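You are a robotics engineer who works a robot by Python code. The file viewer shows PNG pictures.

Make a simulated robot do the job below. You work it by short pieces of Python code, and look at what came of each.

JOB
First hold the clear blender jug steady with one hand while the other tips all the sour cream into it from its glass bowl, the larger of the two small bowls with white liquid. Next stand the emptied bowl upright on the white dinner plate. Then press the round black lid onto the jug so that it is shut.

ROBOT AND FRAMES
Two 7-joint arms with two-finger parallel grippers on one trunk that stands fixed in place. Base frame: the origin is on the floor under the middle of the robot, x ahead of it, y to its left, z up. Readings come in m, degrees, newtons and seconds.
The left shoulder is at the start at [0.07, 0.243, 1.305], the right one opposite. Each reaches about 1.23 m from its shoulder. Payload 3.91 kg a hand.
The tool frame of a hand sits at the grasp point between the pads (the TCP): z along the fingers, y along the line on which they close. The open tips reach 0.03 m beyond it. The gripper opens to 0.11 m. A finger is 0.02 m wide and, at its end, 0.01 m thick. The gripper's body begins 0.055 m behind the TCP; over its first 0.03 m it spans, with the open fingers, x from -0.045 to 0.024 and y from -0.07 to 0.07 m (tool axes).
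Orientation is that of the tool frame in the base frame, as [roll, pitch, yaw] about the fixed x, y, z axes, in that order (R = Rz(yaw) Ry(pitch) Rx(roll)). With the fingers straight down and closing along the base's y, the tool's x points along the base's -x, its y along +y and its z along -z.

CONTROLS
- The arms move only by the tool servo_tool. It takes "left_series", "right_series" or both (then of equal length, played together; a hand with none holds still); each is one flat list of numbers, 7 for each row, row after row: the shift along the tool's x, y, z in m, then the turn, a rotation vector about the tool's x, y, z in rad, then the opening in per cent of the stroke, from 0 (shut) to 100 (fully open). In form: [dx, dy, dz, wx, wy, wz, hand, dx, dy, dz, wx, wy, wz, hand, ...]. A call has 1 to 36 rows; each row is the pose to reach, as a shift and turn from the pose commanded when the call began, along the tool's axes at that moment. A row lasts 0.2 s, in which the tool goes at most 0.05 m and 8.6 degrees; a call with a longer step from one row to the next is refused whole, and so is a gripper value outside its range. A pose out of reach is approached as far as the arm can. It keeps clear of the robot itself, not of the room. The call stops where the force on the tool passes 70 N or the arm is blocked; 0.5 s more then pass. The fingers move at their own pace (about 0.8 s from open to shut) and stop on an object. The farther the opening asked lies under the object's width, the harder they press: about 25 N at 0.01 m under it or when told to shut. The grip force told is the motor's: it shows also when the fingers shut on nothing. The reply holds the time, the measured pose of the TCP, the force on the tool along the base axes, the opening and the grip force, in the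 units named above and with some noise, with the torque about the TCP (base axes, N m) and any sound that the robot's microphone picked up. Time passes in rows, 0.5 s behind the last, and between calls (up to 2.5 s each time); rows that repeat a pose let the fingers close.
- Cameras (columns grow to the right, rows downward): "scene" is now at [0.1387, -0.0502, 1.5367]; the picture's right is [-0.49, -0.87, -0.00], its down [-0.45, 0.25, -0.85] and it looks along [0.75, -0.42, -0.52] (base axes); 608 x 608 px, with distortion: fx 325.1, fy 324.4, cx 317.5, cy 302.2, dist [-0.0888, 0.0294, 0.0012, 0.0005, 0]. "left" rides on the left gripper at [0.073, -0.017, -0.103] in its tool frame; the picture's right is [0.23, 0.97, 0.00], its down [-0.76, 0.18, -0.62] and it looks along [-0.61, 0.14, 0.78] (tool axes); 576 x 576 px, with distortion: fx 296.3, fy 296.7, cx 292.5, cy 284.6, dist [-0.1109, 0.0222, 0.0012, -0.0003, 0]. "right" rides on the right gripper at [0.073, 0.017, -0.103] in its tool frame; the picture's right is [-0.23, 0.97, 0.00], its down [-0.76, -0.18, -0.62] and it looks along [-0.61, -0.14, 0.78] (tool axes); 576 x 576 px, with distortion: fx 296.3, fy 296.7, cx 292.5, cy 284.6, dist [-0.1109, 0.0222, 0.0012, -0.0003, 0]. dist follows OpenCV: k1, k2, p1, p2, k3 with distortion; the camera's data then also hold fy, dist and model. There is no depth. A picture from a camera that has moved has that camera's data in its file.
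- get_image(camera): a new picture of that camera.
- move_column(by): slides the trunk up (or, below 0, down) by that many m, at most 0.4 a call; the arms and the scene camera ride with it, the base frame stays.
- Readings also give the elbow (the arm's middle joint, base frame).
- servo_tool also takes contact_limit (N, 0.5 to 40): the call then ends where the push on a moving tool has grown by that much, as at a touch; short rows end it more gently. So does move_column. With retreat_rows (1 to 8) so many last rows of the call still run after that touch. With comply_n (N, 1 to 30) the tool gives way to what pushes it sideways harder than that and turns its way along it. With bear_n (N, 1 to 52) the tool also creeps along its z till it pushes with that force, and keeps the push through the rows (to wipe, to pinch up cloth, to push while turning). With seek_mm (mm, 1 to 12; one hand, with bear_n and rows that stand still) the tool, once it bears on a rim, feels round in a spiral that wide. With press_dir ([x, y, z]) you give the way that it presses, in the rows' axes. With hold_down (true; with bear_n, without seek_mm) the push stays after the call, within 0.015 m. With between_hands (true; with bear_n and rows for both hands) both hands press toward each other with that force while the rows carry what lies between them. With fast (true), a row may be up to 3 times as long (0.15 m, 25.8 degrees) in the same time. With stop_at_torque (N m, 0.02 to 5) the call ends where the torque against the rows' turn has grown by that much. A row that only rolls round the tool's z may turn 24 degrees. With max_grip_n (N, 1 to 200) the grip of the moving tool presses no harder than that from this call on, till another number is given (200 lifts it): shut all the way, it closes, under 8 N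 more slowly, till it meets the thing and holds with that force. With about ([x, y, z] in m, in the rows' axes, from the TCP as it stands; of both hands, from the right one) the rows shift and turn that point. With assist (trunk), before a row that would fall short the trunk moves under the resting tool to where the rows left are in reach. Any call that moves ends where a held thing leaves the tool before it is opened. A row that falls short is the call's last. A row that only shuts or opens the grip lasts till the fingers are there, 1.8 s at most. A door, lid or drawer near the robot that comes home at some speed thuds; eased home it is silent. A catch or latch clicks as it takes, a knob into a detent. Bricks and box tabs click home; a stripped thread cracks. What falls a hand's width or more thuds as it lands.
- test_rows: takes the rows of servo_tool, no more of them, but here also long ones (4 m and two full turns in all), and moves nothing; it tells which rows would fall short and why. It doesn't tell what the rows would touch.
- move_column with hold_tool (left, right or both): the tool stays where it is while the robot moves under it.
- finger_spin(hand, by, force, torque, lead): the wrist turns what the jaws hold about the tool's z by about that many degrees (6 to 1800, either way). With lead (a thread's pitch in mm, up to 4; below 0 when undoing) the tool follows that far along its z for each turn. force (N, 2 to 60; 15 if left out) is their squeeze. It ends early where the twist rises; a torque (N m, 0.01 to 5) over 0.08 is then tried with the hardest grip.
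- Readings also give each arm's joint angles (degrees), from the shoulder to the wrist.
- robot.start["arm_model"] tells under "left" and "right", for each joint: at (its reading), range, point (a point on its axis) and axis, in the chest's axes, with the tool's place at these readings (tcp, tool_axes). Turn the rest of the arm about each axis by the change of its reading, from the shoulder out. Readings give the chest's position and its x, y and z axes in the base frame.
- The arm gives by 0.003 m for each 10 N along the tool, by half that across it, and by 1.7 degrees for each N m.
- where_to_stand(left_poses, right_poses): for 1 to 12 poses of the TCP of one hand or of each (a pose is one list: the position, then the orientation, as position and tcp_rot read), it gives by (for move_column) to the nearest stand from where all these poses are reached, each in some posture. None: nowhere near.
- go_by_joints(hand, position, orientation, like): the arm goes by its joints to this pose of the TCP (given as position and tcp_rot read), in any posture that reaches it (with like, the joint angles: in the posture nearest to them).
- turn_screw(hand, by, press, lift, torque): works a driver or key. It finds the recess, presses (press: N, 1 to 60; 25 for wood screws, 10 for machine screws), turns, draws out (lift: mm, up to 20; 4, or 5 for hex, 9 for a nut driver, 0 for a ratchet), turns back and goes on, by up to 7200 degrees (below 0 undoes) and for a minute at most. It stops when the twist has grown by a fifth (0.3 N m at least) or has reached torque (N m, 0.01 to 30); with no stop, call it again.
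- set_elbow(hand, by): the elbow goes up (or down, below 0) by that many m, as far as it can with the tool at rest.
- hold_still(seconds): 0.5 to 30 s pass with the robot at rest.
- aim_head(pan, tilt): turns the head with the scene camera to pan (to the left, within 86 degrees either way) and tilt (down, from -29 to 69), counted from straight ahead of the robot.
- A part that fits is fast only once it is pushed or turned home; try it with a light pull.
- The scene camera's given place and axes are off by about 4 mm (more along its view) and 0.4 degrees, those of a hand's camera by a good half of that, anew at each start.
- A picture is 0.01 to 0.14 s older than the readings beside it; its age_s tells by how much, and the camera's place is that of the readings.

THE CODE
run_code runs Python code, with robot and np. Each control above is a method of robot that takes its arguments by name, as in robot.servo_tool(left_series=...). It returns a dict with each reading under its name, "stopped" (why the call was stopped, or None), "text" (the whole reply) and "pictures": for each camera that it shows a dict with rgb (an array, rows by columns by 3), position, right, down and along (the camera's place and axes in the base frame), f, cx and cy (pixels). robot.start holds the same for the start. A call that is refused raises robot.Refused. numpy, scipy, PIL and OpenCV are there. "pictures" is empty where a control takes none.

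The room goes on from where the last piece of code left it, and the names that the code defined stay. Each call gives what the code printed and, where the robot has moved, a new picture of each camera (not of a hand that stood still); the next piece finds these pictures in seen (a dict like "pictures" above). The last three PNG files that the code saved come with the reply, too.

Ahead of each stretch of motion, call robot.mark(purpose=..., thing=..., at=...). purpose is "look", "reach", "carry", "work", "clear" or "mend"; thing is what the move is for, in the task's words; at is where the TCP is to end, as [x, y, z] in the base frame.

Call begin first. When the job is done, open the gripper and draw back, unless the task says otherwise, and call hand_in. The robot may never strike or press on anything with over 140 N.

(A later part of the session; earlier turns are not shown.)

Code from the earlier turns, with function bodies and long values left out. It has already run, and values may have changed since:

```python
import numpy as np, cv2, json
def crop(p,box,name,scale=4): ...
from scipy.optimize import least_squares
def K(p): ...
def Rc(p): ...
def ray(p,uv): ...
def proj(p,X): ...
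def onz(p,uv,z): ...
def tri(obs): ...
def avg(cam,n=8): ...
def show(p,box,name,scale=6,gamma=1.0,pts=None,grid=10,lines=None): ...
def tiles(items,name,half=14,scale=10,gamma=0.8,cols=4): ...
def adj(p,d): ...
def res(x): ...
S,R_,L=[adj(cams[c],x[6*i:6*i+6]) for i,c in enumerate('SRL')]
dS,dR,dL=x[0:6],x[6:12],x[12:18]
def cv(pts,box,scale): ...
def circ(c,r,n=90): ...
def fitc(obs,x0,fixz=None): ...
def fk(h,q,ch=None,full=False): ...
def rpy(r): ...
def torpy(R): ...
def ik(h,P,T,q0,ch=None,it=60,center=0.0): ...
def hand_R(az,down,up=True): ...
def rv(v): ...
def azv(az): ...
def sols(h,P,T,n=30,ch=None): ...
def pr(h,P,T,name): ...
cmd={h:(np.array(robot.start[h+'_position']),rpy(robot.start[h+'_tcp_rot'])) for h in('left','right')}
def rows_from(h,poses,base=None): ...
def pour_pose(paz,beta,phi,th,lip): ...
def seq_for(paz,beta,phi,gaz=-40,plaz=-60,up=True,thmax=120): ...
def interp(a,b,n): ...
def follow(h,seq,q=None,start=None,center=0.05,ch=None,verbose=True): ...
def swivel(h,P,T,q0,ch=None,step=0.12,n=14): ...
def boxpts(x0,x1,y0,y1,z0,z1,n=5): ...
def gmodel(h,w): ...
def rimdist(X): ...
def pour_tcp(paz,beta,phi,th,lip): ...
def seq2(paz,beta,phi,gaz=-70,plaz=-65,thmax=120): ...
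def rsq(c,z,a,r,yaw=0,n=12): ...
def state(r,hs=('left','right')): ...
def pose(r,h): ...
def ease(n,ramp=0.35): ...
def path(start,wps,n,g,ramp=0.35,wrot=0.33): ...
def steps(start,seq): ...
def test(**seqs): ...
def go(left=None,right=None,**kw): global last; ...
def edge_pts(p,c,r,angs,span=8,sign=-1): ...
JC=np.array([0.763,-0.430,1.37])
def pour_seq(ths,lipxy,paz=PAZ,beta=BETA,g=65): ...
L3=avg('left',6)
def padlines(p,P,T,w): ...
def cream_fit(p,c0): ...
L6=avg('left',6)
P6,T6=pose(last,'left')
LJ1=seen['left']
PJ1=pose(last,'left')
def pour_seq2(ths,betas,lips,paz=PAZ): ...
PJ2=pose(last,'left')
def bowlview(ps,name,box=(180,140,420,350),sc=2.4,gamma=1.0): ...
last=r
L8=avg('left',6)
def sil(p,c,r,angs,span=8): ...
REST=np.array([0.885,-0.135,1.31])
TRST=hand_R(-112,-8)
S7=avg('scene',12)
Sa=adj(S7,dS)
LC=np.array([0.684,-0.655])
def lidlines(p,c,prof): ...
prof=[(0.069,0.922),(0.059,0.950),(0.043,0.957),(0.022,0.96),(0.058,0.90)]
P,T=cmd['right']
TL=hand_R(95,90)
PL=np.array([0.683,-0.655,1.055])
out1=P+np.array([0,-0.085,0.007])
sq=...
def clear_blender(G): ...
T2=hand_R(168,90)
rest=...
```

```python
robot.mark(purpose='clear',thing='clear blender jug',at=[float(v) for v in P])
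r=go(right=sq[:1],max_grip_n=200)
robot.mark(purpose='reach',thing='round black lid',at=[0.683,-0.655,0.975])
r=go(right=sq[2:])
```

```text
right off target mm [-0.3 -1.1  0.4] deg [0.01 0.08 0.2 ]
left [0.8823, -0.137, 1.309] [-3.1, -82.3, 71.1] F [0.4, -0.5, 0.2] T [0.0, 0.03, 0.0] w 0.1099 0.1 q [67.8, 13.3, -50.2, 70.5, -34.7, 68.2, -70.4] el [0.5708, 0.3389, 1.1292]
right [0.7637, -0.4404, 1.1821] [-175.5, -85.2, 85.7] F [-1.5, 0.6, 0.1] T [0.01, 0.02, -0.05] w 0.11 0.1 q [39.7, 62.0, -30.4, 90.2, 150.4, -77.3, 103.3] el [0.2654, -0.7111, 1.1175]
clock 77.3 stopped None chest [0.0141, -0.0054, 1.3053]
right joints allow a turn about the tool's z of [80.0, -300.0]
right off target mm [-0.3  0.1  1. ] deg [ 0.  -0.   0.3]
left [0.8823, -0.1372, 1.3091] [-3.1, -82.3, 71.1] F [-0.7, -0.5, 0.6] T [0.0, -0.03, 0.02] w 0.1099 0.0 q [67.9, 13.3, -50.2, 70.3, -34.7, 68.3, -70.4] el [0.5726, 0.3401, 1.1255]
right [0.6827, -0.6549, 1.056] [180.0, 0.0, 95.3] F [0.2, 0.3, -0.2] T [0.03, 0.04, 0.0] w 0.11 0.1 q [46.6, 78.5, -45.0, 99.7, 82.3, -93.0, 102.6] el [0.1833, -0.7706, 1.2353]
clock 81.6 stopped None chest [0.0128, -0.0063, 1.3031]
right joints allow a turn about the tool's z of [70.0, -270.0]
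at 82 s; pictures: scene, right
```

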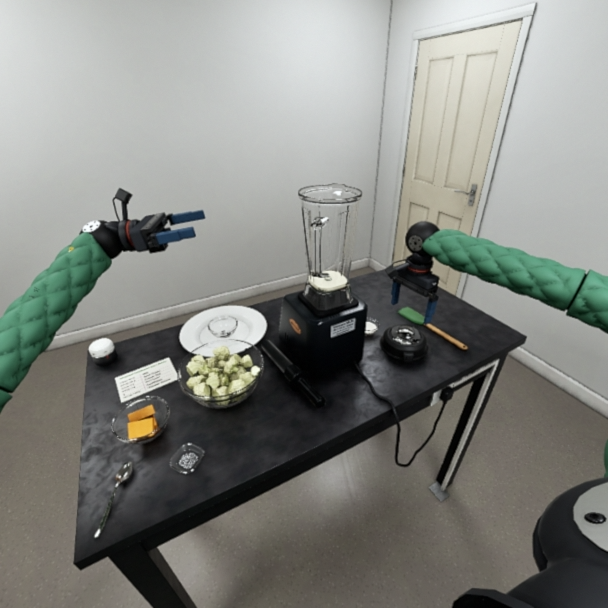

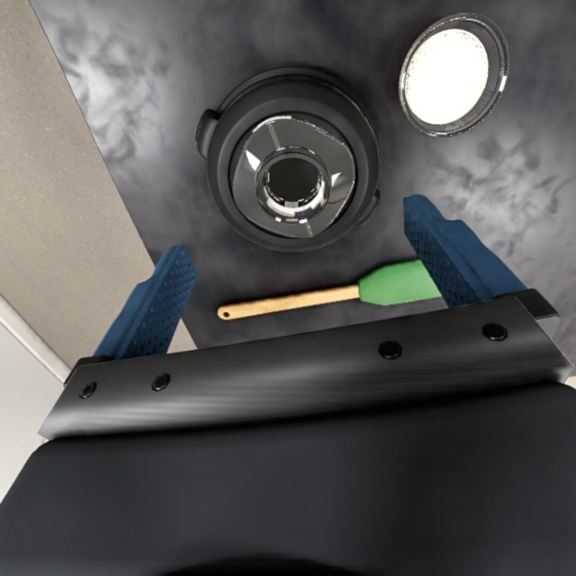

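```python
R3=avg('right',10);P3,T3=pose(last,'right');print(R3['position'])
show(R3,(185,55,395,265),'a.png',5.5,gamma=0.55)
show(L3,(300,35,370,115),'b.png',13,gamma=0.8)
show(LJ1,(355,0,455,50),'c.png',11,gamma=0.6)
```

```text
[ 0.6942 -0.5816  1.1606]
at 82 s; pictures: a.png, b.png, c.png
```

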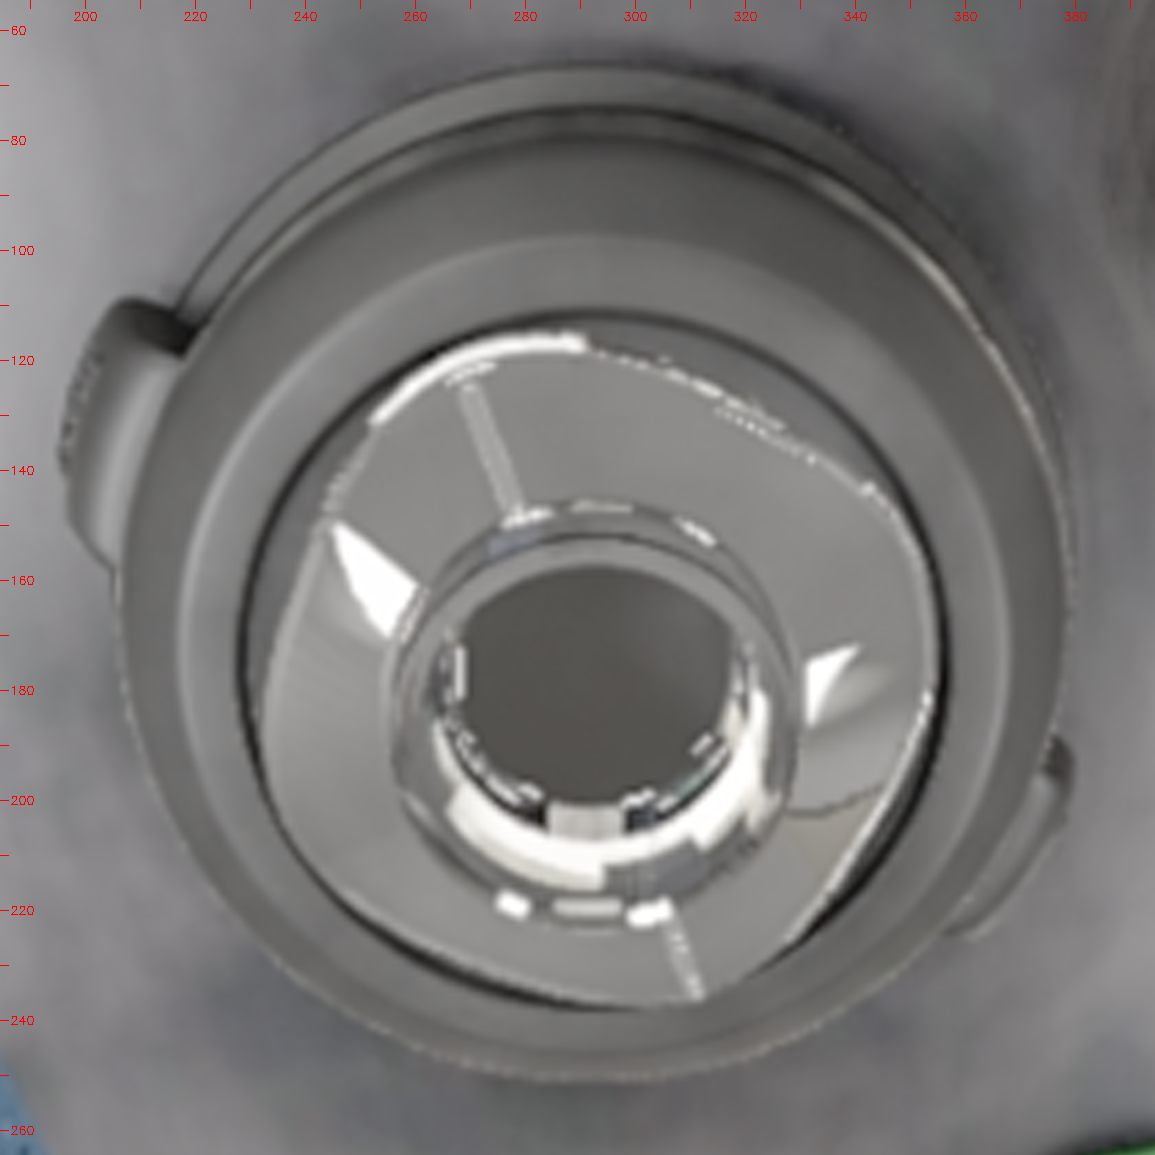

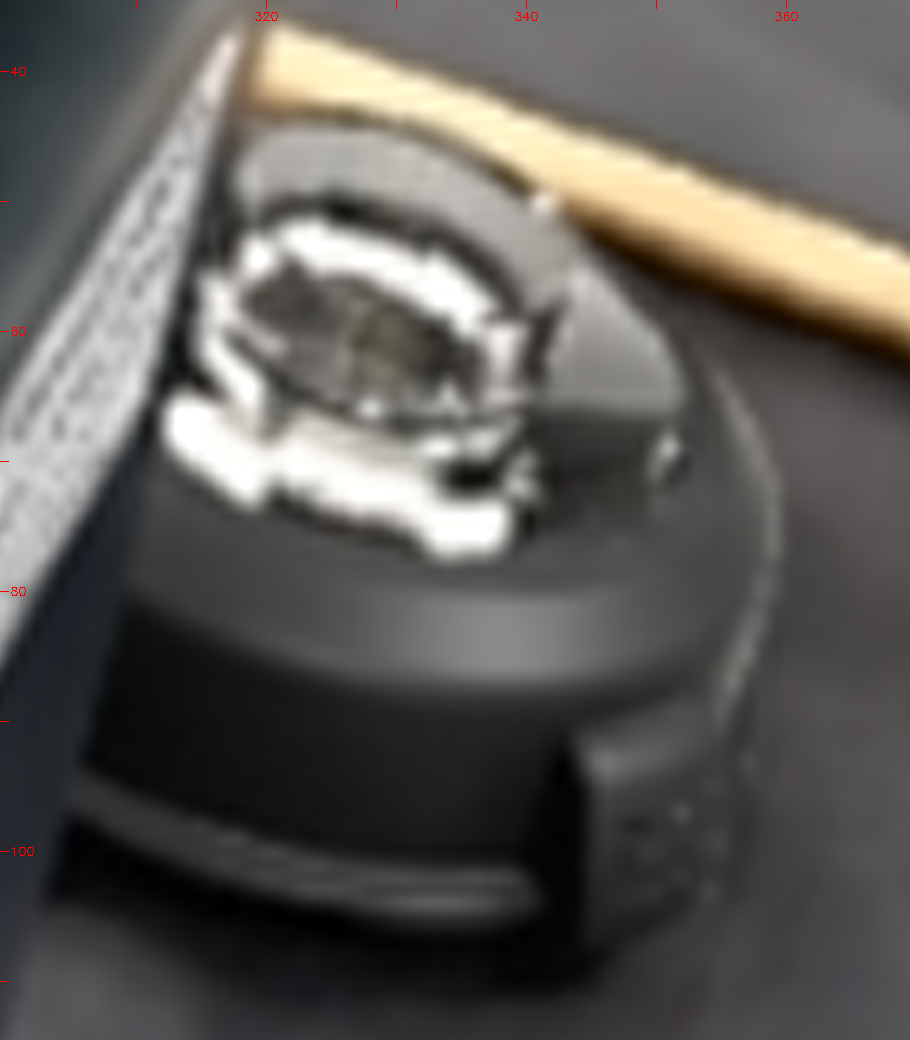

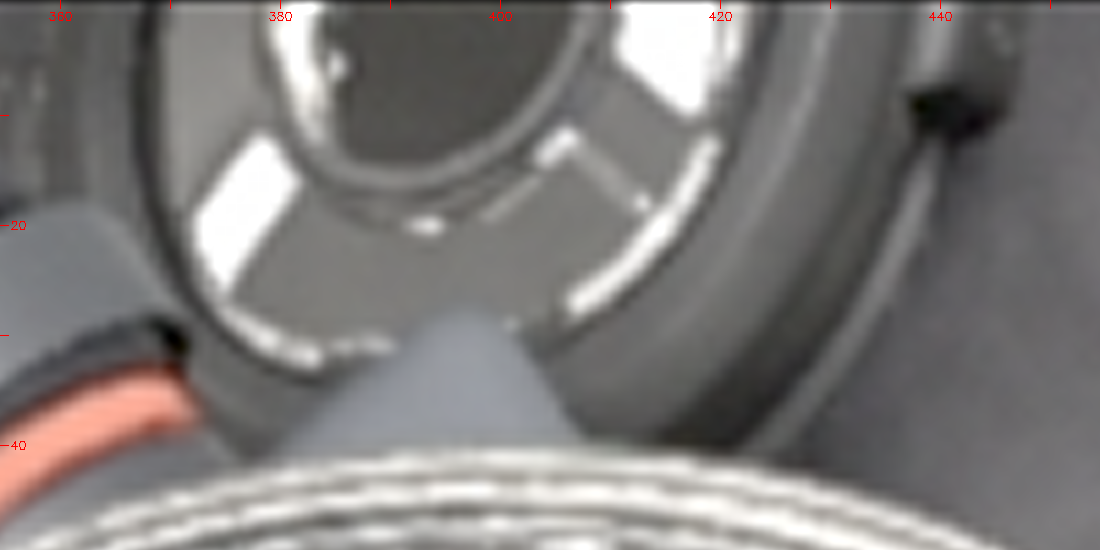

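```python
B3=((185,55),5.5)
cap3=cv([(375,420),(420,375),(470,348),(530,337),(585,345),(660,365),(740,405),(810,455),(870,490),(905,530),(930,600),(937,660),(930,715),(905,775),(870,840),(835,895),(790,945),(740,980),(700,998),(640,1005),(560,995),(480,970),(400,932),(335,888),(290,830),(265,760),(262,700),(280,630),(305,570),(325,520),(345,465)],*B3)
rec3=cv([(590,310),(470,333),(370,400),(290,500),(245,600),(238,680),(255,770),(300,860),(400,950),(500,995),(600,1010),(820,930),(900,810),(945,690),(940,590),(890,470),(800,380),(700,325)],*B3)
top3=cv([(590,233),(430,268),(300,360),(210,500),(180,650),(200,780),(1010,660),(985,510),(900,375),(760,270)],*B3)
sh3=cv([(590,140),(400,185),(250,300),(150,480),(120,640),(150,790),(250,950),(400,1045),(590,1080),(780,1045),(930,950),(1030,800),(1065,640),(1040,470),(930,275),(780,180)],*B3)
fl3=cv([(590,62),(450,85),(330,145),(230,235),(180,300),(760,90),(880,165),(980,280),(1050,420),(1078,560)],*B3)
cup3=cv([(590,500),(480,535),(410,620),(390,720),(420,830),(500,905),(590,928),(700,900),(775,820),(800,720),(775,600),(700,530)],*B3)
BL3=((300,35),13);BR0=((268,140),16);BS=((370,312),15)
shL3=cv([(130,598),(250,652),(400,688),(550,690),(650,665),(770,580),(778,500)],*BL3)
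topL3=cv([(300,565),(430,592),(560,588)],*BL3)
flL3=cv([(70,815),(200,872),(350,912),(470,922)],*BL3)
shR=cv([(500,222),(330,275),(200,430),(172,600),(230,780),(400,893),(560,895),(720,820),(815,660),(825,500)],*BR0)
flR=cv([(480,128),(300,178),(170,330),(122,500),(800,230),(870,370),(884,500)],*BR0)
shS=cv([(215,345),(250,450),(380,548),(520,592),(660,595),(790,540),(842,430)],*BS)
flS=cv([(155,450),(200,570),(330,670),(480,725),(740,712),(850,620),(872,540)],*BS)
for nm,obs in(('shoulder',[(R3,sh3),(L3,shL3),(R_,shR),(Sa,shS)]),('flange',[(R3,fl3),(L3,flL3),(R_,flR),(Sa,flS)]),('top',[(R3,top3),(L3,topL3)])):
    print(nm,*fitc(obs,[0.683,-0.655,0.93,0.06]))
for nm,pts in(('flange',fl3),('shoulder',sh3),('top',top3),('recess',rec3),('cup',cup3)):
    f_,e=fitc([(R3,pts)],[0.683,-0.655,0.94,0.05],fixz=0.94);d=f_[:3]-R3['position']
    print(nm,f_,e.round(2),[ (lambda k:((R3['position']+k*d).round(4),round(f_[3]*k,4)))((y-R3['position'][1])/d[1]) for y in(-0.655,)])
```

```text
shoulder [ 0.6839 -0.6553  0.9384  0.0648] 0.9366889038001875
flange [ 0.6835 -0.6546  0.91    0.0723] 0.6875943138903301
top [ 0.6839 -0.655   0.9453  0.0553] 0.4094646241864969
flange [ 0.6849 -0.6459  0.94    0.0636] 0.76 [(array([ 0.6835, -0.655 ,  0.9087]), np.float64(0.0727))]
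shoulder [ 0.684  -0.6549  0.94    0.0645] 0.83 [(array([ 0.684 , -0.655 ,  0.9396]), np.float64(0.0646))]
top [ 0.6837 -0.6568  0.94    0.0566] 0.42 [(array([ 0.6839, -0.655 ,  0.9452]), np.float64(0.0553))]
recess [ 0.6835 -0.657   0.94    0.0483] 0.76 [(array([ 0.6838, -0.655 ,  0.9458]), np.float64(0.0471))]
cup [ 0.6832 -0.6612  0.94    0.0296] 0.95 [(array([ 0.6841, -0.655 ,  0.9571]), np.float64(0.0273))]
at 82 s; pictures: none, as the robot has not moved
```

```python
LC=np.array([0.6839,-0.655])
def capcurve(x,n=720):
    t=np.linspace(0,2*np.pi,n,endpoint=False)
    r=x[0]+x[1]*np.cos(2*t)+x[2]*np.sin(2*t)+x[3]*np.cos(4*t)+x[4]*np.sin(4*t)
    z=x[5]+x[6]*np.cos(2*t)+x[7]*np.sin(2*t)+x[8]*np.cos(4*t)+x[9]*np.sin(4*t)
    return np.c_[LC[0]+r*np.cos(t),LC[1]+r*np.sin(t),z],t,r
capL3=cv([(240,170),(290,128),(370,118),(460,145),(545,200),(590,270),(650,330),(685,400),(670,470),(460,555),(340,520),(240,495),(170,430)],*BL3)
capS=cv([(320,280),(370,225),(480,200),(600,215),(690,270),(745,340),(762,400),(740,460),(600,497),(480,485),(350,425)],*BS)
capR=cv([(335,410),(400,352),(470,335),(560,360),(680,420),(740,485),(750,600),(715,690),(620,780),(500,825),(380,790),(280,700),(255,610),(290,490)],*BR0)
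def res(x,obs):
    C=capcurve(x)[0];out=[]
    for p,pts,w in obs:
        U=proj(p,C);T=np.roll(U,-1,0)-np.roll(U,1,0);T/=np.linalg.norm(T,axis=1)[:,None]
        for uv in pts:
            i=np.argmin(((U-uv)**2).sum(1));d=uv-U[i];out.append(w*(T[i,0]*d[1]-T[i,1]*d[0]))
    return np.r_[out,x[[3,4,8,9]]/0.003]
for obs in([(R3,cap3,1)],[(R3,cap3,1),(L3,capL3,0.7),(Sa,capS,0.7),(R_,capR,0.7)]):
    s=least_squares(res,[0.044,0,0,0,0,0.952,0,0,0,0],args=(obs,),x_scale=0.01,diff_step=None);xc=s.x;print(xc,np.sqrt(np.mean(s.fun**2)))
    C,t,r=capcurve(xc,24);print([(int(round(np.degrees(a))),round(float(b),4),round(float(c),4)) for a,b,c in zip(t[:12],r,C[:,2])])
C=capcurve(xc,120)[0]
show(R3,(185,55,395,265),'a.png',5,gamma=0.55,lines=[proj(R3,C),proj(R3,circ([*LC,0.957],0.0273))])
show(L3,(300,35,370,115),'b.png',12,gamma=0.8,lines=[proj(L3,C),proj(L3,circ([*LC,0.957],0.0273)),proj(L3,circ([*LC,0.9455],0.047))])
for uv,z in((cv([(100,455)],*B3)[0],0.928),(cv([(1015,860)],*B3)[0],0.928)):
    X=onz(R3,uv,z);print('tab',X,np.degrees(np.arctan2(*(X[:2]-LC)[::-1])),np.hypot(*(X[:2]-LC)))
```

```text
[ 0.0434 -0.0004  0.0001  0.0017  0.0017  0.9512  0.001  -0.0012 -0.0011 -0.0011] 0.3732223851613054
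[(0, 0.0446, 0.9511), (15, 0.0453, 0.95), (30, 0.0438, 0.9503), (45, 0.0418, 0.9511), (60, 0.0413, 0.9512), (75, 0.0431, 0.9501), (90, 0.0454, 0.9491), (105, 0.046, 0.9494), (120, 0.0441, 0.9513), (135, 0.0416, 0.9535), (150, 0.0408, 0.9542), (165, 0.0423, 0.9531)]
[ 0.0437 -0.0002 -0.0002  0.0017  0.0016  0.9496 -0.0001  0.0006 -0.0007 -0.0006] 0.7503504576157588
[(0, 0.0452, 0.9488), (15, 0.0456, 0.949), (30, 0.0439, 0.9499), (45, 0.0418, 0.9509), (60, 0.0414, 0.951), (75, 0.0432, 0.9501), (90, 0.0456, 0.949), (105, 0.0461, 0.9486), (120, 0.0444, 0.949), (135, 0.0421, 0.9497), (150, 0.0415, 0.9499), (165, 0.0431, 0.9494)]
tab [ 0.6221 -0.6176  0.928 ] 148.85730446996033 0.0722455688118269
tab [ 0.7438 -0.6946  0.928 ] -33.46311044959867 0.07185358386021656
at 82 s; pictures: a.png, b.png
```

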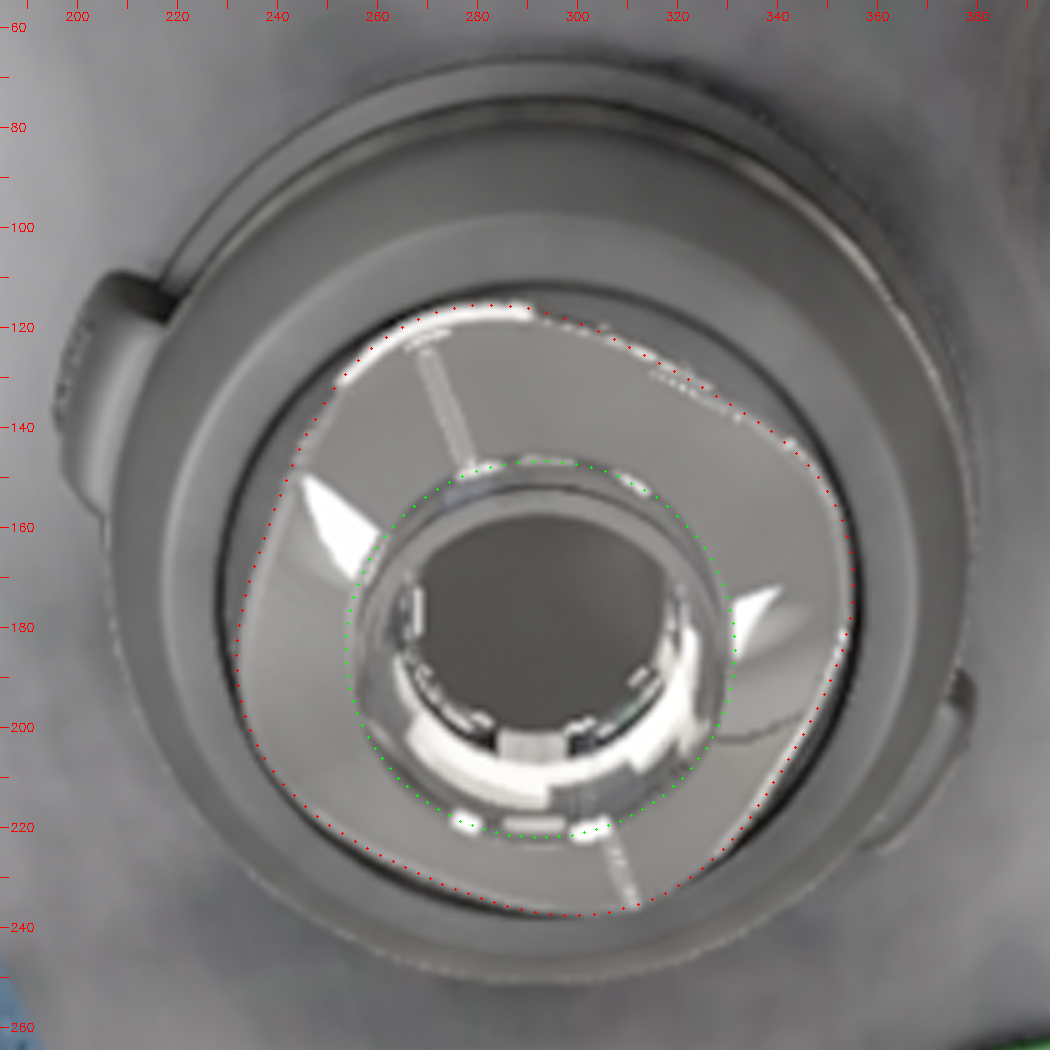

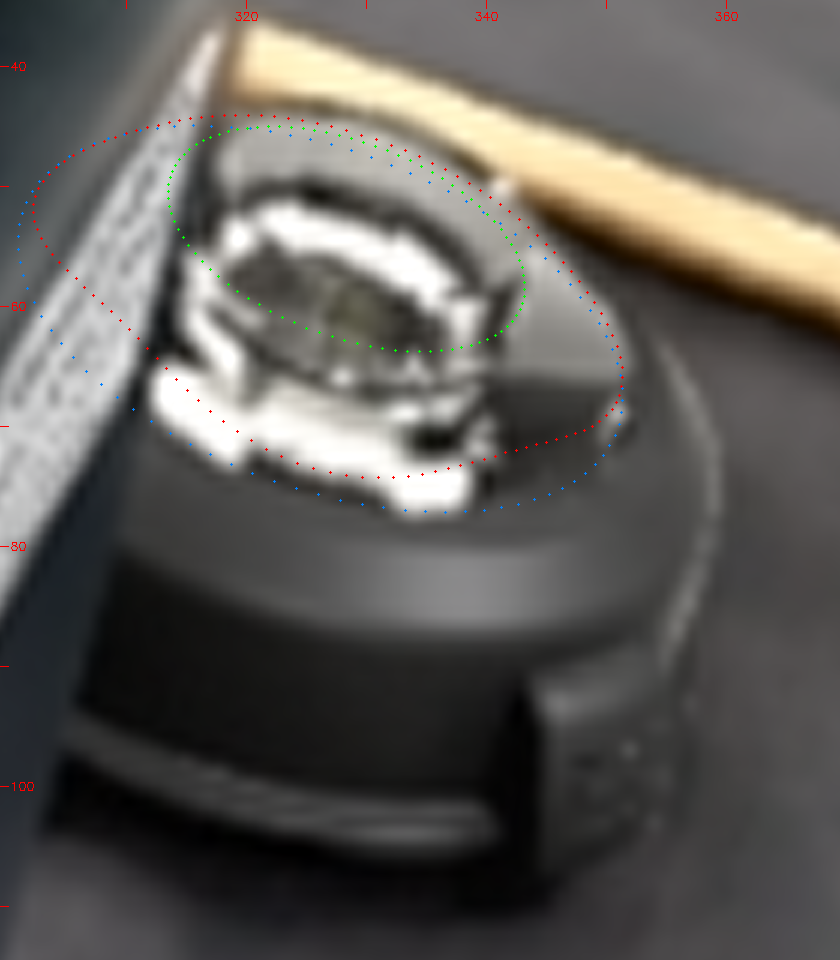

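```python
cmd['right']=pose(last,'right')
TL=hand_R(146.5,90);LG=np.array([0.6839,-0.655,0.990])
sq=path(cmd['right'],[(LG,TL)],10,87,ramp=0.3)
T2=hand_R(225,90)
rest=[(np.r_[LC,0.975],TL,87),(np.r_[LC,1.1],TL,87),(np.array([0.70,-0.63,1.35]),hand_R(190,90),87),(np.array([0.72,-0.58,1.45]),hand_R(210,90),87),(JC+[0,0,0.10],T2,87),(JC+[0,0,0.06],T2,87),(JC+[0,0,0.14],T2,87)]
print(robot.test_rows(right_series=rows_from('right',sq+rest))['text'])
if test(right=sq):
    robot.mark(purpose='reach',thing='round black lid',at=[0.6839,-0.655,0.976])
    r=go(right=sq)
```

```text
every row is in reach
{'right': (np.float64(0.0094), np.float64(7.31), np.float64(0.1))} every row is in reach
right off target mm [-0.5 -0.3 -1.5] deg [ 0.14  0.03 -0.1 ]
left [0.8823, -0.137, 1.3091] [-3.1, -82.3, 71.1] F [0.6, 0.7, 0.3] T [0.02, -0.02, 0.02] w 0.1099 0.0 q [67.8, 13.3, -50.2, 70.3, -34.7, 68.3, -70.5] el [0.5733, 0.3408, 1.1263]
right [0.6834, -0.6553, 0.9885] [179.9, -0.1, 146.4] F [0.3, 0.0, 1.1] T [0.01, -0.03, -0.01] w 0.0959 0.1 q [43.4, 77.7, -48.3, 98.3, 80.4, -86.7, 51.0] el [0.1862, -0.763, 1.2208]
clock 84.1 stopped None chest [0.0122, -0.0057, 1.3063]
right joints allow a turn about the tool's z of [120.0, -220.0]
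at 84 s; pictures: scene, right
```

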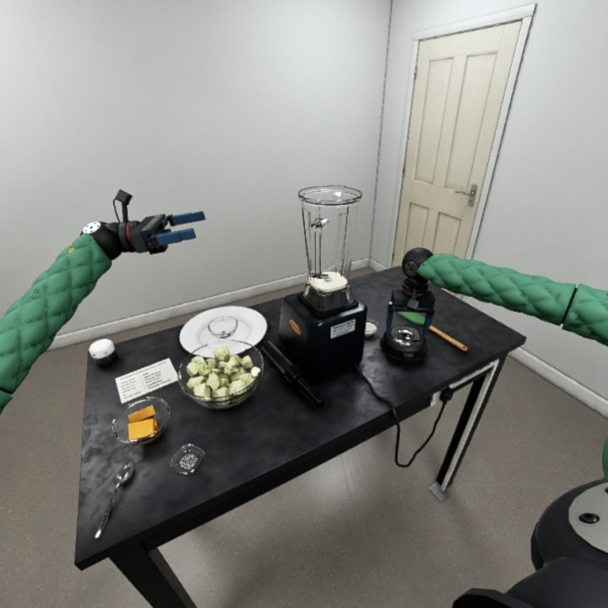

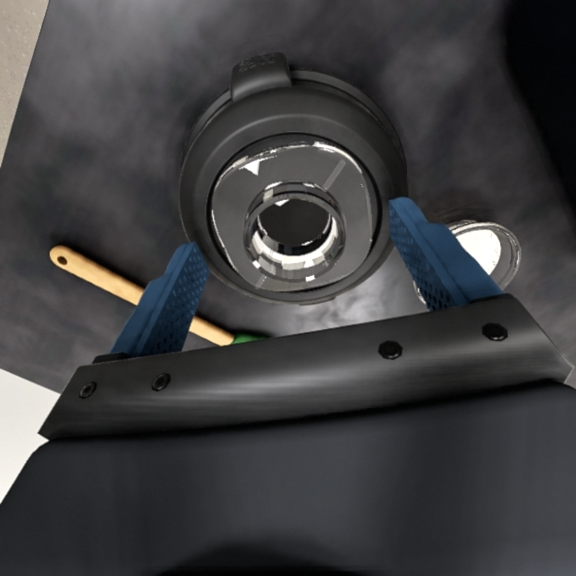

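```python
R4=avg('right',10);P4,T4=pose(last,'right')
C=capcurve(xc,120)[0]
show(R4,(170,45,420,315),'a.png',4.4,gamma=0.55,lines=[proj(R4,C),proj(R4,circ([*LC,0.957],0.0273)),proj(R4,circ([*LC,0.9455],0.047)),proj(R4,circ([*LC,0.939],0.0646)),proj(R4,circ([*LC,0.909],0.0725))])
show(R4,(195,125,395,305),'b.png',6,gamma=0.7)
```

```text
at 84 s; pictures: a.png, b.png
```

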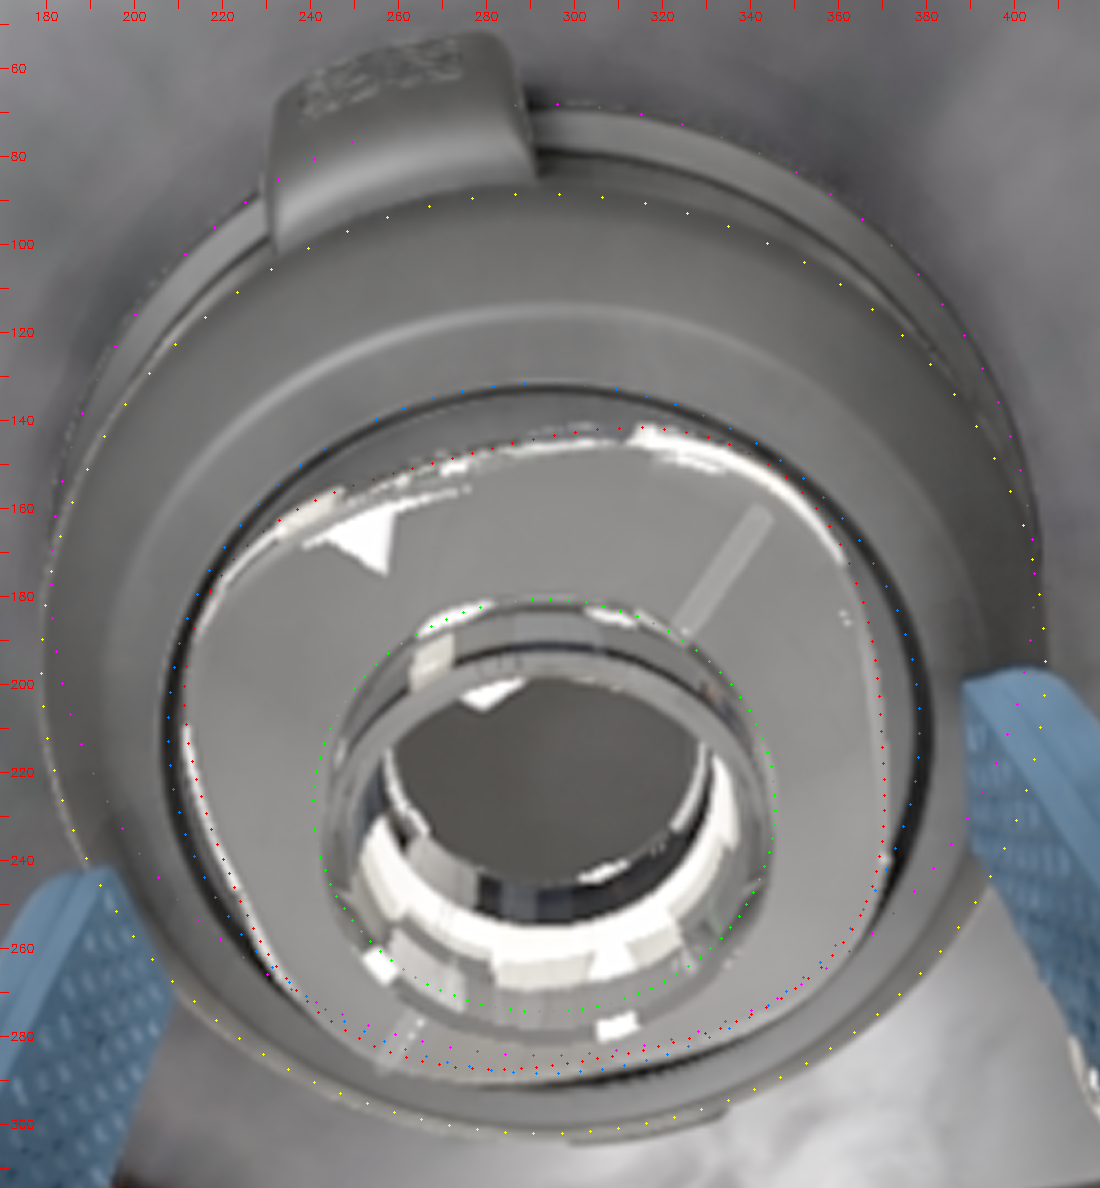

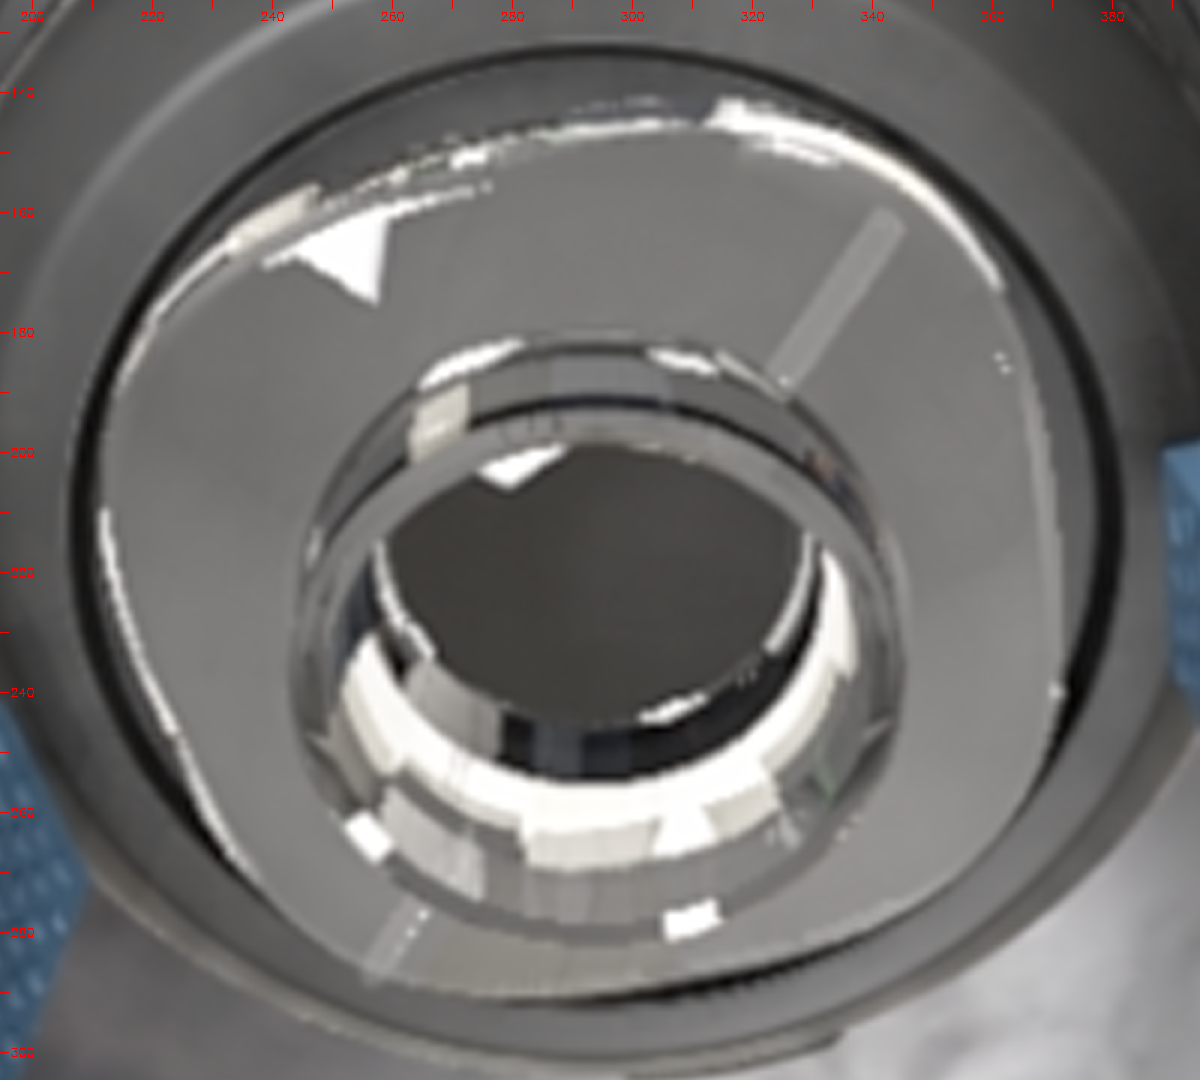

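```python
B4=((195,125),6)
kt4=cv([(595,400),(450,440),(340,540),(292,660),(310,770),(370,860),(480,922),(610,947),(720,925),(830,850),(895,740),(902,620),(850,510),(740,430)],*B4)
kb4=cv([(595,335),(450,365),(345,460),(305,550),(740,358),(850,470),(895,560)],*B4)
rec4=cv([(590,44),(400,80),(220,190),(105,350),(68,520),(95,690),(180,850),(600,1008),(800,975),(1060,760),(1122,540),(1085,360),(960,180),(780,75)],*B4)
kt3=cv([(590,537),(490,565),(420,640),(392,730),(420,830),(500,905),(590,928),(700,900),(775,820),(797,720),(770,630),(690,560)],*B3)
A4=((170,45),4.4)
fl4=cv([(600,108),(760,160),(900,260),(990,390),(1038,520),(250,190),(140,295),(75,410),(50,500)],*A4)
top4=cv([(560,308),(400,328),(250,410),(150,520),(720,335),(850,410)],*A4)
for nm,obs in(('knob top',[(R3,kt3),(R4,kt4)]),('recess',[(R3,rec3),(R4,rec4)]),('flange',[(R3,fl3),(R4,fl4)]),('top',[(R3,top3),(R4,top4)])):
    print(nm,*fitc(obs,[0.684,-0.655,0.95,0.04]))
ux=T4[:,0]
for nm,pts in(('knob top',kt4),('knob base',kb4),('recess',rec4),('flange',fl4)):
    f_,e=fitc([(R4,pts)],[0.683,-0.655,0.95,0.04],fixz=0.95);d=f_[:3]-R4['position']
    k=((np.r_[LC,0]-R4['position'])[:2]@ux[:2])/(d[:2]@ux[:2]);print(nm,(R4['position']+k*d).round(4),round(f_[3]*k,4),e.round(2))
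```

```text
knob top [ 0.6841 -0.6541  0.967   0.0251] 0.6810154000681452
recess [ 0.6838 -0.6542  0.9502  0.0468] 1.2000608327865985
flange [ 0.6835 -0.6553  0.9113  0.0726] 0.8648387979832088
top [ 0.684  -0.6544  0.9482  0.0548] 0.5559264676767812
knob top [ 0.6843 -0.6544  0.9667] 0.0254 0.46
knob base [ 0.6842 -0.6546  0.9531] 0.0263 0.6
recess [ 0.684  -0.6549  0.95  ] 0.0474 0.62
flange [ 0.6836 -0.6555  0.913 ] 0.0725 0.65
at 84 s; pictures: none, as the robot has not moved
```

```python
cmd['right']=pose(last,'right');P,T=cmd['right']
LC=np.array([0.6840,-0.6546])
zs=[0.9880,0.9872]+list(np.arange(0.9862,0.976,-0.001))
sq=[(np.r_[P[:2]+(LC-P[:2])*min(1,(i+1)/2),z],TL,57) for i,z in enumerate(zs)]
robot.mark(purpose='reach',thing='round black lid',at=[0.684,-0.6546,0.983])
r=go(right=sq,contact_limit=3.5)
```

```text
right off target mm [-0.4  0.2  7.7] deg [-0.28 -0.06 -0.1 ]
left [0.8824, -0.137, 1.3089] [-3.0, -82.3, 71.1] F [-0.5, -0.1, -0.6] T [-0.01, 0.0, 0.01] w 0.1099 0.0 q [67.8, 13.3, -50.2, 70.3, -34.7, 68.3, -70.5] el [0.5733, 0.3408, 1.1263]
right [0.6836, -0.6544, 0.9839] [-179.8, 0.2, 146.4] F [-0.2, 0.6, 0.6] T [0.06, -0.02, -0.03] w 0.0629 0.2 q [43.1, 77.5, -48.4, 98.3, 79.6, -86.4, 51.2] el [0.1877, -0.7641, 1.2183]
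clock 86.3 stopped stopped in row 9 (right hand): the force on the tool changed by as much as was asked; the commanded pose now lies on the row's line, as far along as the tool got chest [0.0121, -0.0056, 1.3062]
right joints allow a turn about the tool's z of [120.0, -220.0]
stopped in row 9 (right hand) the force on the tool changed by as much as was asked; the commanded pose now lies on the row's line, as far along as the tool got
at 86 s; pictures: scene, right
```

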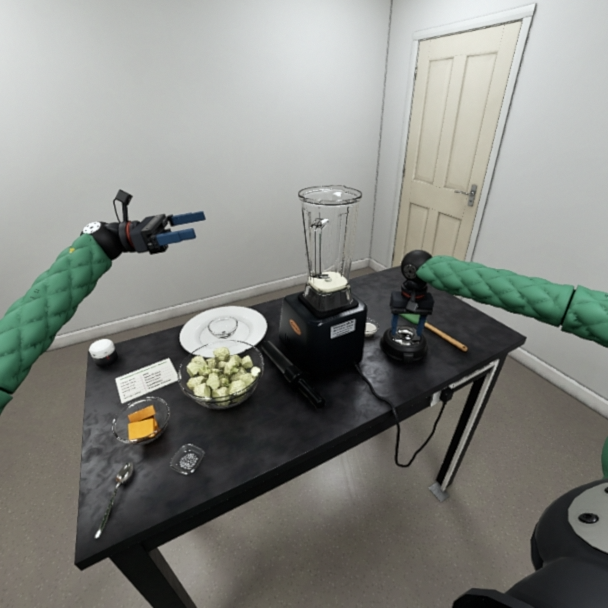

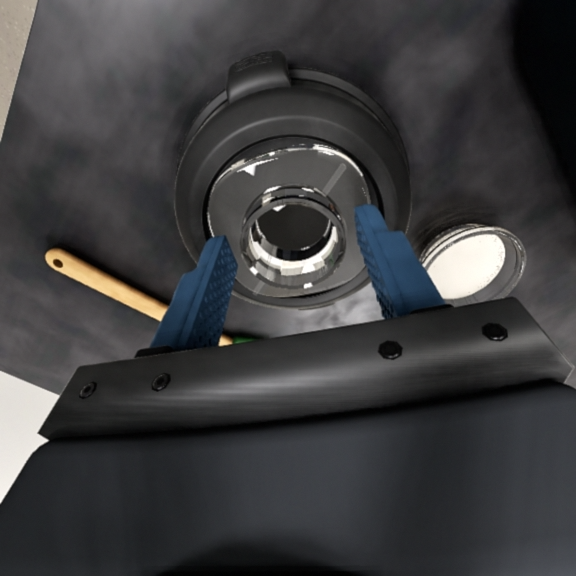

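```python
R5=avg('right',4)
P,T=cmd['right'];PG_L=P.copy()
robot.mark(purpose='reach',thing='round black lid',at=[float(v) for v in P])
r=go(right=[(P,T,0)]*2)
R6=avg('right',6);P6r,T6r=pose(last,'right')
if 0.044<r['right_gripper_width']<0.058:
    robot.mark(purpose='carry',thing='round black lid',at=[0.763,-0.43,1.445])
    r=go(right=path((P,T),[(P+[0,0,0.03],TL)],5,0))
```

```text
right off target mm [ 1.4 -1.6 -0.4] deg [0.22 0.33 0.2 ]
left [0.8823, -0.1368, 1.3091] [-3.1, -82.3, 71.1] F [0.0, 0.1, 0.4] T [-0.02, -0.02, 0.03] w 0.1099 0.0 q [67.8, 13.3, -50.2, 70.3, -34.7, 68.3, -70.5] el [0.5733, 0.3408, 1.1263]
right [0.685, -0.656, 0.9835] [-179.8, -0.2, 146.6] F [-0.8, 1.9, 0.4] T [-0.03, 0.0, 0.0] w 0.0493 24.8 q [43.2, 77.3, -48.4, 97.9, 79.8, -86.6, 50.9] el [0.1885, -0.7632, 1.2175]
clock 87.5 stopped None chest [0.012, -0.0055, 1.3063]
right joints allow a turn about the tool's z of [120.0, -220.0]
right off target mm [ 0.9 -0.4  0.5] deg [-0.06  0.28  0.1 ]
left [0.8824, -0.1372, 1.309] [-3.0, -82.3, 71.1] F [-0.1, -0.4, -1.4] T [-0.01, -0.03, 0.04] w 0.1099 0.0 q [67.8, 13.3, -50.2, 70.4, -34.7, 68.3, -70.5] el [0.5733, 0.3408, 1.1263]
right [0.6845, -0.6548, 1.0144] [-179.8, -0.2, 146.6] F [0.3, -0.4, -1.9] T [0.02, -0.02, 0.04] w 0.0493 24.9 q [44.6, 77.8, -47.2, 98.8, 80.8, -89.2, 51.1] el [0.1861, -0.7636, 1.2267]
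clock 89.0 stopped None chest [0.0125, -0.0058, 1.3063]
right joints allow a turn about the tool's z of [120.0, -220.0]
at 89 s; pictures: scene, right
```

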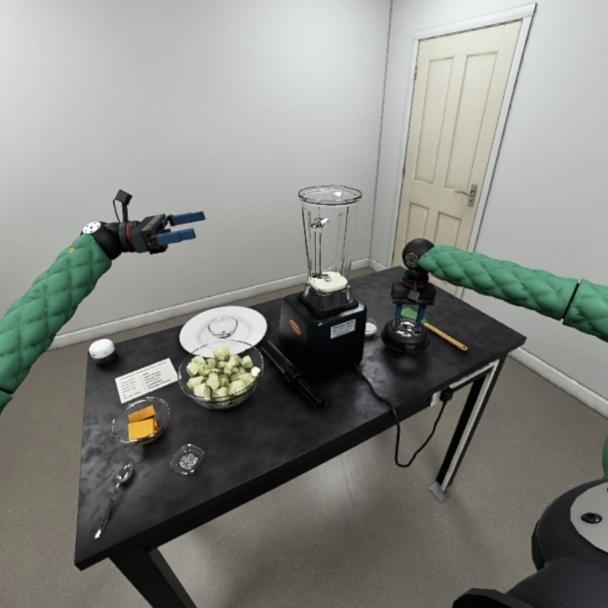

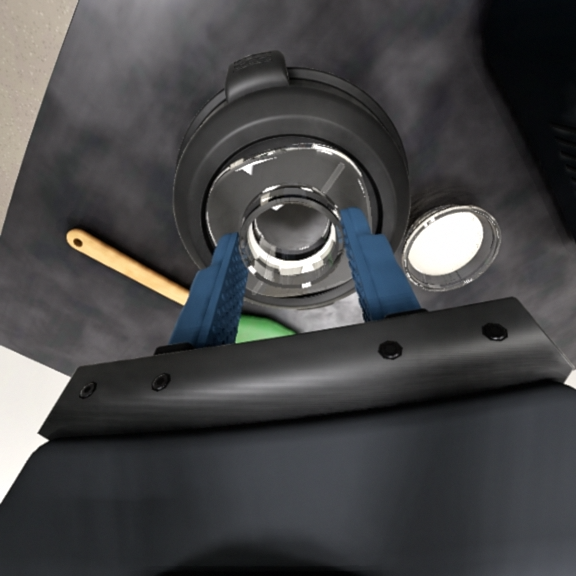

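```python
R7=avg('right',6);P7,T7=pose(last,'right')
def shift(a,b,box):
    x0,y0,x1,y1=box;A=a['rgb'].mean(2)[y0:y1,x0:x1].astype(np.float32);B=b['rgb'].mean(2)[y0:y1,x0:x1].astype(np.float32)
    W=np.eye(2,3,dtype=np.float32);cv2.findTransformECC(A,B,W,cv2.MOTION_TRANSLATION);return W[:,2]
for box in((235,70,350,145),(245,180,340,290)): print(shift(R6,R7,box),shift(R5,R7,box))
rimJ1=cv([(170,355),(220,262),(300,180),(400,110),(500,75),(600,62),(700,70),(800,103),(900,170),(980,265),(1035,390),(1055,530),(1045,640),(1010,750),(950,845),(880,912),(780,978)],(250,25),4)
rim8=cv([(105,320),(92,240),(110,160),(290,540),(400,628),(550,710),(700,768),(850,800),(950,803),(1050,790),(1130,745),(1172,680)],(220,0),4)
rim6=cv([(540,125),(620,122),(720,138),(820,178),(900,230),(970,305),(1020,375)],(170,150),4.5)
for o in([(LJ1,rimJ1),(L8,rim8),(L6,rim6)],[(LJ1,rimJ1),(L8,rim8)]): print(*fitc(o,[0.763,-0.43,1.369,0.069]))
def lcorr(p,T,d=np.array([0,-0.003,0])):
    q=dict(p);q['position']=p['position']+T@d;return q
print('with lateral camera correction',*fitc([(lcorr(LJ1,PJ1[1]),rimJ1),(lcorr(L8,PJ2[1]),rim8),(lcorr(L6,T6),rim6)],[0.763,-0.43,1.369,0.069]))
Pl,Tl=pose(last,'left');LR1=avg('left',8);S8=avg('scene',8)
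Lc=lcorr(LR1,Tl);Sa=adj(S8,dS)
show(Lc,(225,85,365,160),'a.png',9,gamma=1.6,lines=[proj(Lc,circ(JC,0.069))])
show(Sa,(285,172,375,217),'b.png',14,gamma=1.2,lines=[proj(Sa,circ(JC,0.069))])
```

```text
[-0.0272 -0.0544] [-1.3343 -0.7819]
[-0.0337 -0.0589] [-1.0624 -0.5617]
[ 0.7612 -0.4293  1.3709  0.0685] 1.3194090515823271
[ 0.7615 -0.4291  1.3704  0.0688] 1.2761208056913564
with lateral camera correction [ 0.7635 -0.4313  1.3707  0.0693] 1.2838071095461159
at 89 s; pictures: a.png, b.png
```

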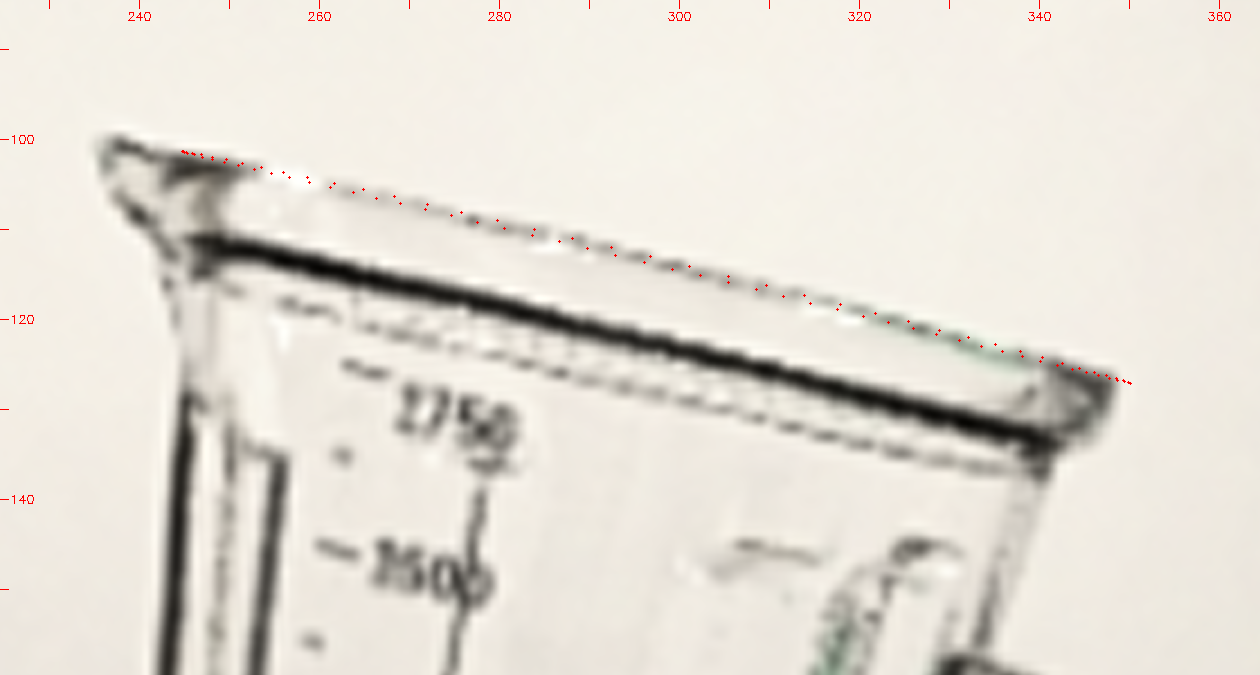

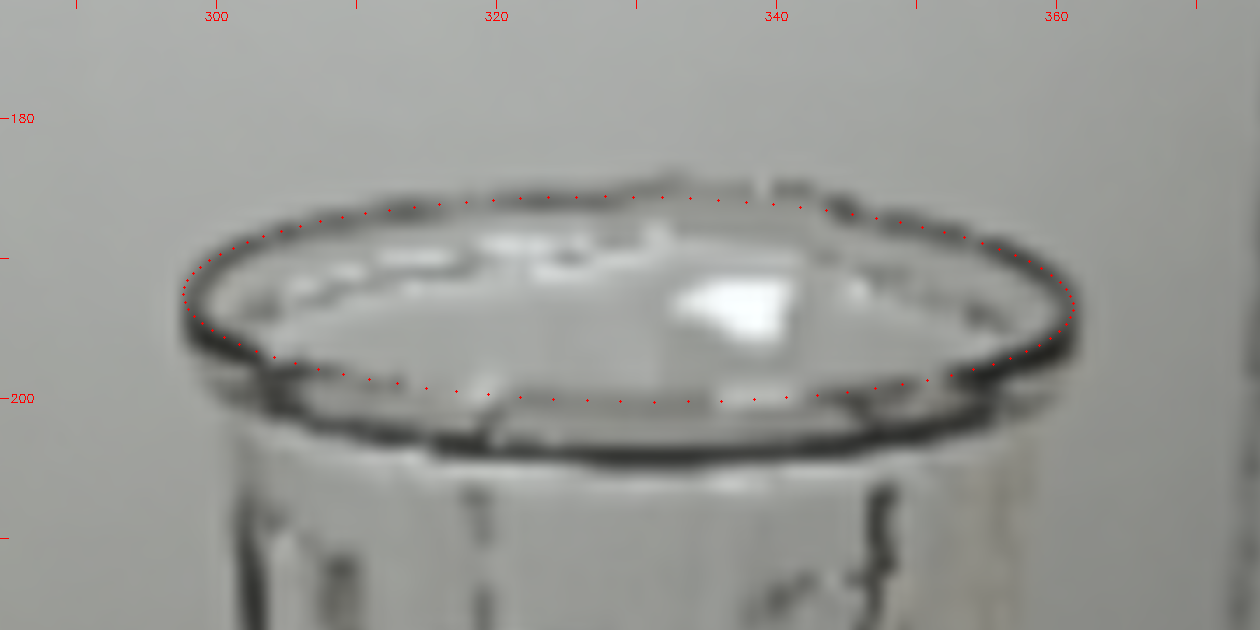

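```python
JC=np.array([0.7638,-0.4308,1.370])
cmd['right']=pose(last,'right')
T2=hand_R(222,90);HOV=np.r_[JC[:2],1.468]
wps=[(np.array([0.686,-0.657,1.17]),hand_R(163,90)),(np.array([0.70,-0.632,1.39]),hand_R(192,90)),(np.array([0.725,-0.56,1.477]),hand_R(208,90)),(np.array([0.752,-0.47,1.481]),hand_R(218,90)),(HOV,T2)]
sq=path(cmd['right'],wps,27,0,ramp=0.25)
lidpts=np.vstack([circ([0,0,z],r,48) for r,z in[(0.078,0.054),(0.078,0.03),(0.066,0.016)]])
for s in sq[1::2]:
    G=s[0]+lidpts@s[1].T;G=s[0]+np.vstack([circ([0,0,-0.084],0.078,48),circ([0,0,-0.055],0.078,48)])
    print(s[0].round(3),np.round(clear_blender(G),3))
ok=test(right=sq)
follow('right',sq[2::4]+[sq[-1]],q=last['right_joint angles'],center=0.1);
```

```text
[ 0.685 -0.655  1.019] [0.051 0.095]
[ 0.685 -0.656  1.047] [0.052 0.096]
[ 0.685 -0.657  1.101] [0.053 0.097]
[ 0.686 -0.657  1.164] [0.053 0.096]
[ 0.688 -0.655  1.227] [0.061 0.109]
[ 0.691 -0.65   1.29 ] [0.106 0.099]
[ 0.696 -0.641  1.349] [0.16  0.085]
[ 0.702 -0.628  1.403] [0.21  0.067]
[ 0.714 -0.593  1.458] [0.264 0.012]
[ 0.73  -0.545  1.478] [0.284 0.022]
[ 0.748 -0.484  1.481] [0.287 0.025]
[ 0.76  -0.444  1.474] [0.28  0.018]
[ 0.764 -0.431  1.468] [0.274 0.012]
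{'right': (np.float64(0.0337), np.float64(4.2), np.float64(0.32))} every row is in reach
[ 0.685 -0.655  1.029] [ 55.  78. -59.  97.  83. -88.  49.] elbow [ 0.2  -0.77  1.24] wrist [ 0.69 -0.66  1.22] err 0.000
[ 0.685 -0.657  1.133] [ 71.  79. -66.  97.  87. -96.  38.] elbow [ 0.2  -0.77  1.28] wrist [ 0.69 -0.66  1.32] err 0.000
[ 0.689 -0.653  1.259] [  92.   78.  -77.   95.   92. -105.   24.] elbow [ 0.22 -0.76  1.32] wrist [ 0.69 -0.65  1.45] err 0.000
[ 0.698 -0.635  1.377] [ 114.   73.  -92.   90.   97. -111.    9.] elbow [ 0.25 -0.75  1.38] wrist [ 0.7  -0.64  1.57] err 0.000
[ 0.722 -0.57   1.474] [ 127.   64. -102.   86.  105. -113.   -4.] elbow [ 0.29 -0.71  1.46] wrist [ 0.72 -0.57  1.66] err 0.000
[ 0.755 -0.46   1.48 ] [ 127.   57. -103.   87.  110. -109.   -8.] elbow [ 0.34 -0.67  1.5 ] wrist [ 0.75 -0.46  1.67] err 0.000
[ 0.764 -0.431  1.468] [ 126.   55. -103.   88.  110. -107.   -8.] elbow [ 0.35 -0.66  1.5 ] wrist [ 0.76 -0.43  1.66] err 0.000
[ 0.764 -0.431  1.468] [ 126.   55. -103.   88.  110. -107.   -8.] elbow [ 0.35 -0.66  1.5 ] wrist [ 0.76 -0.43  1.66] err 0.000
at 89 s; pictures: scene
```

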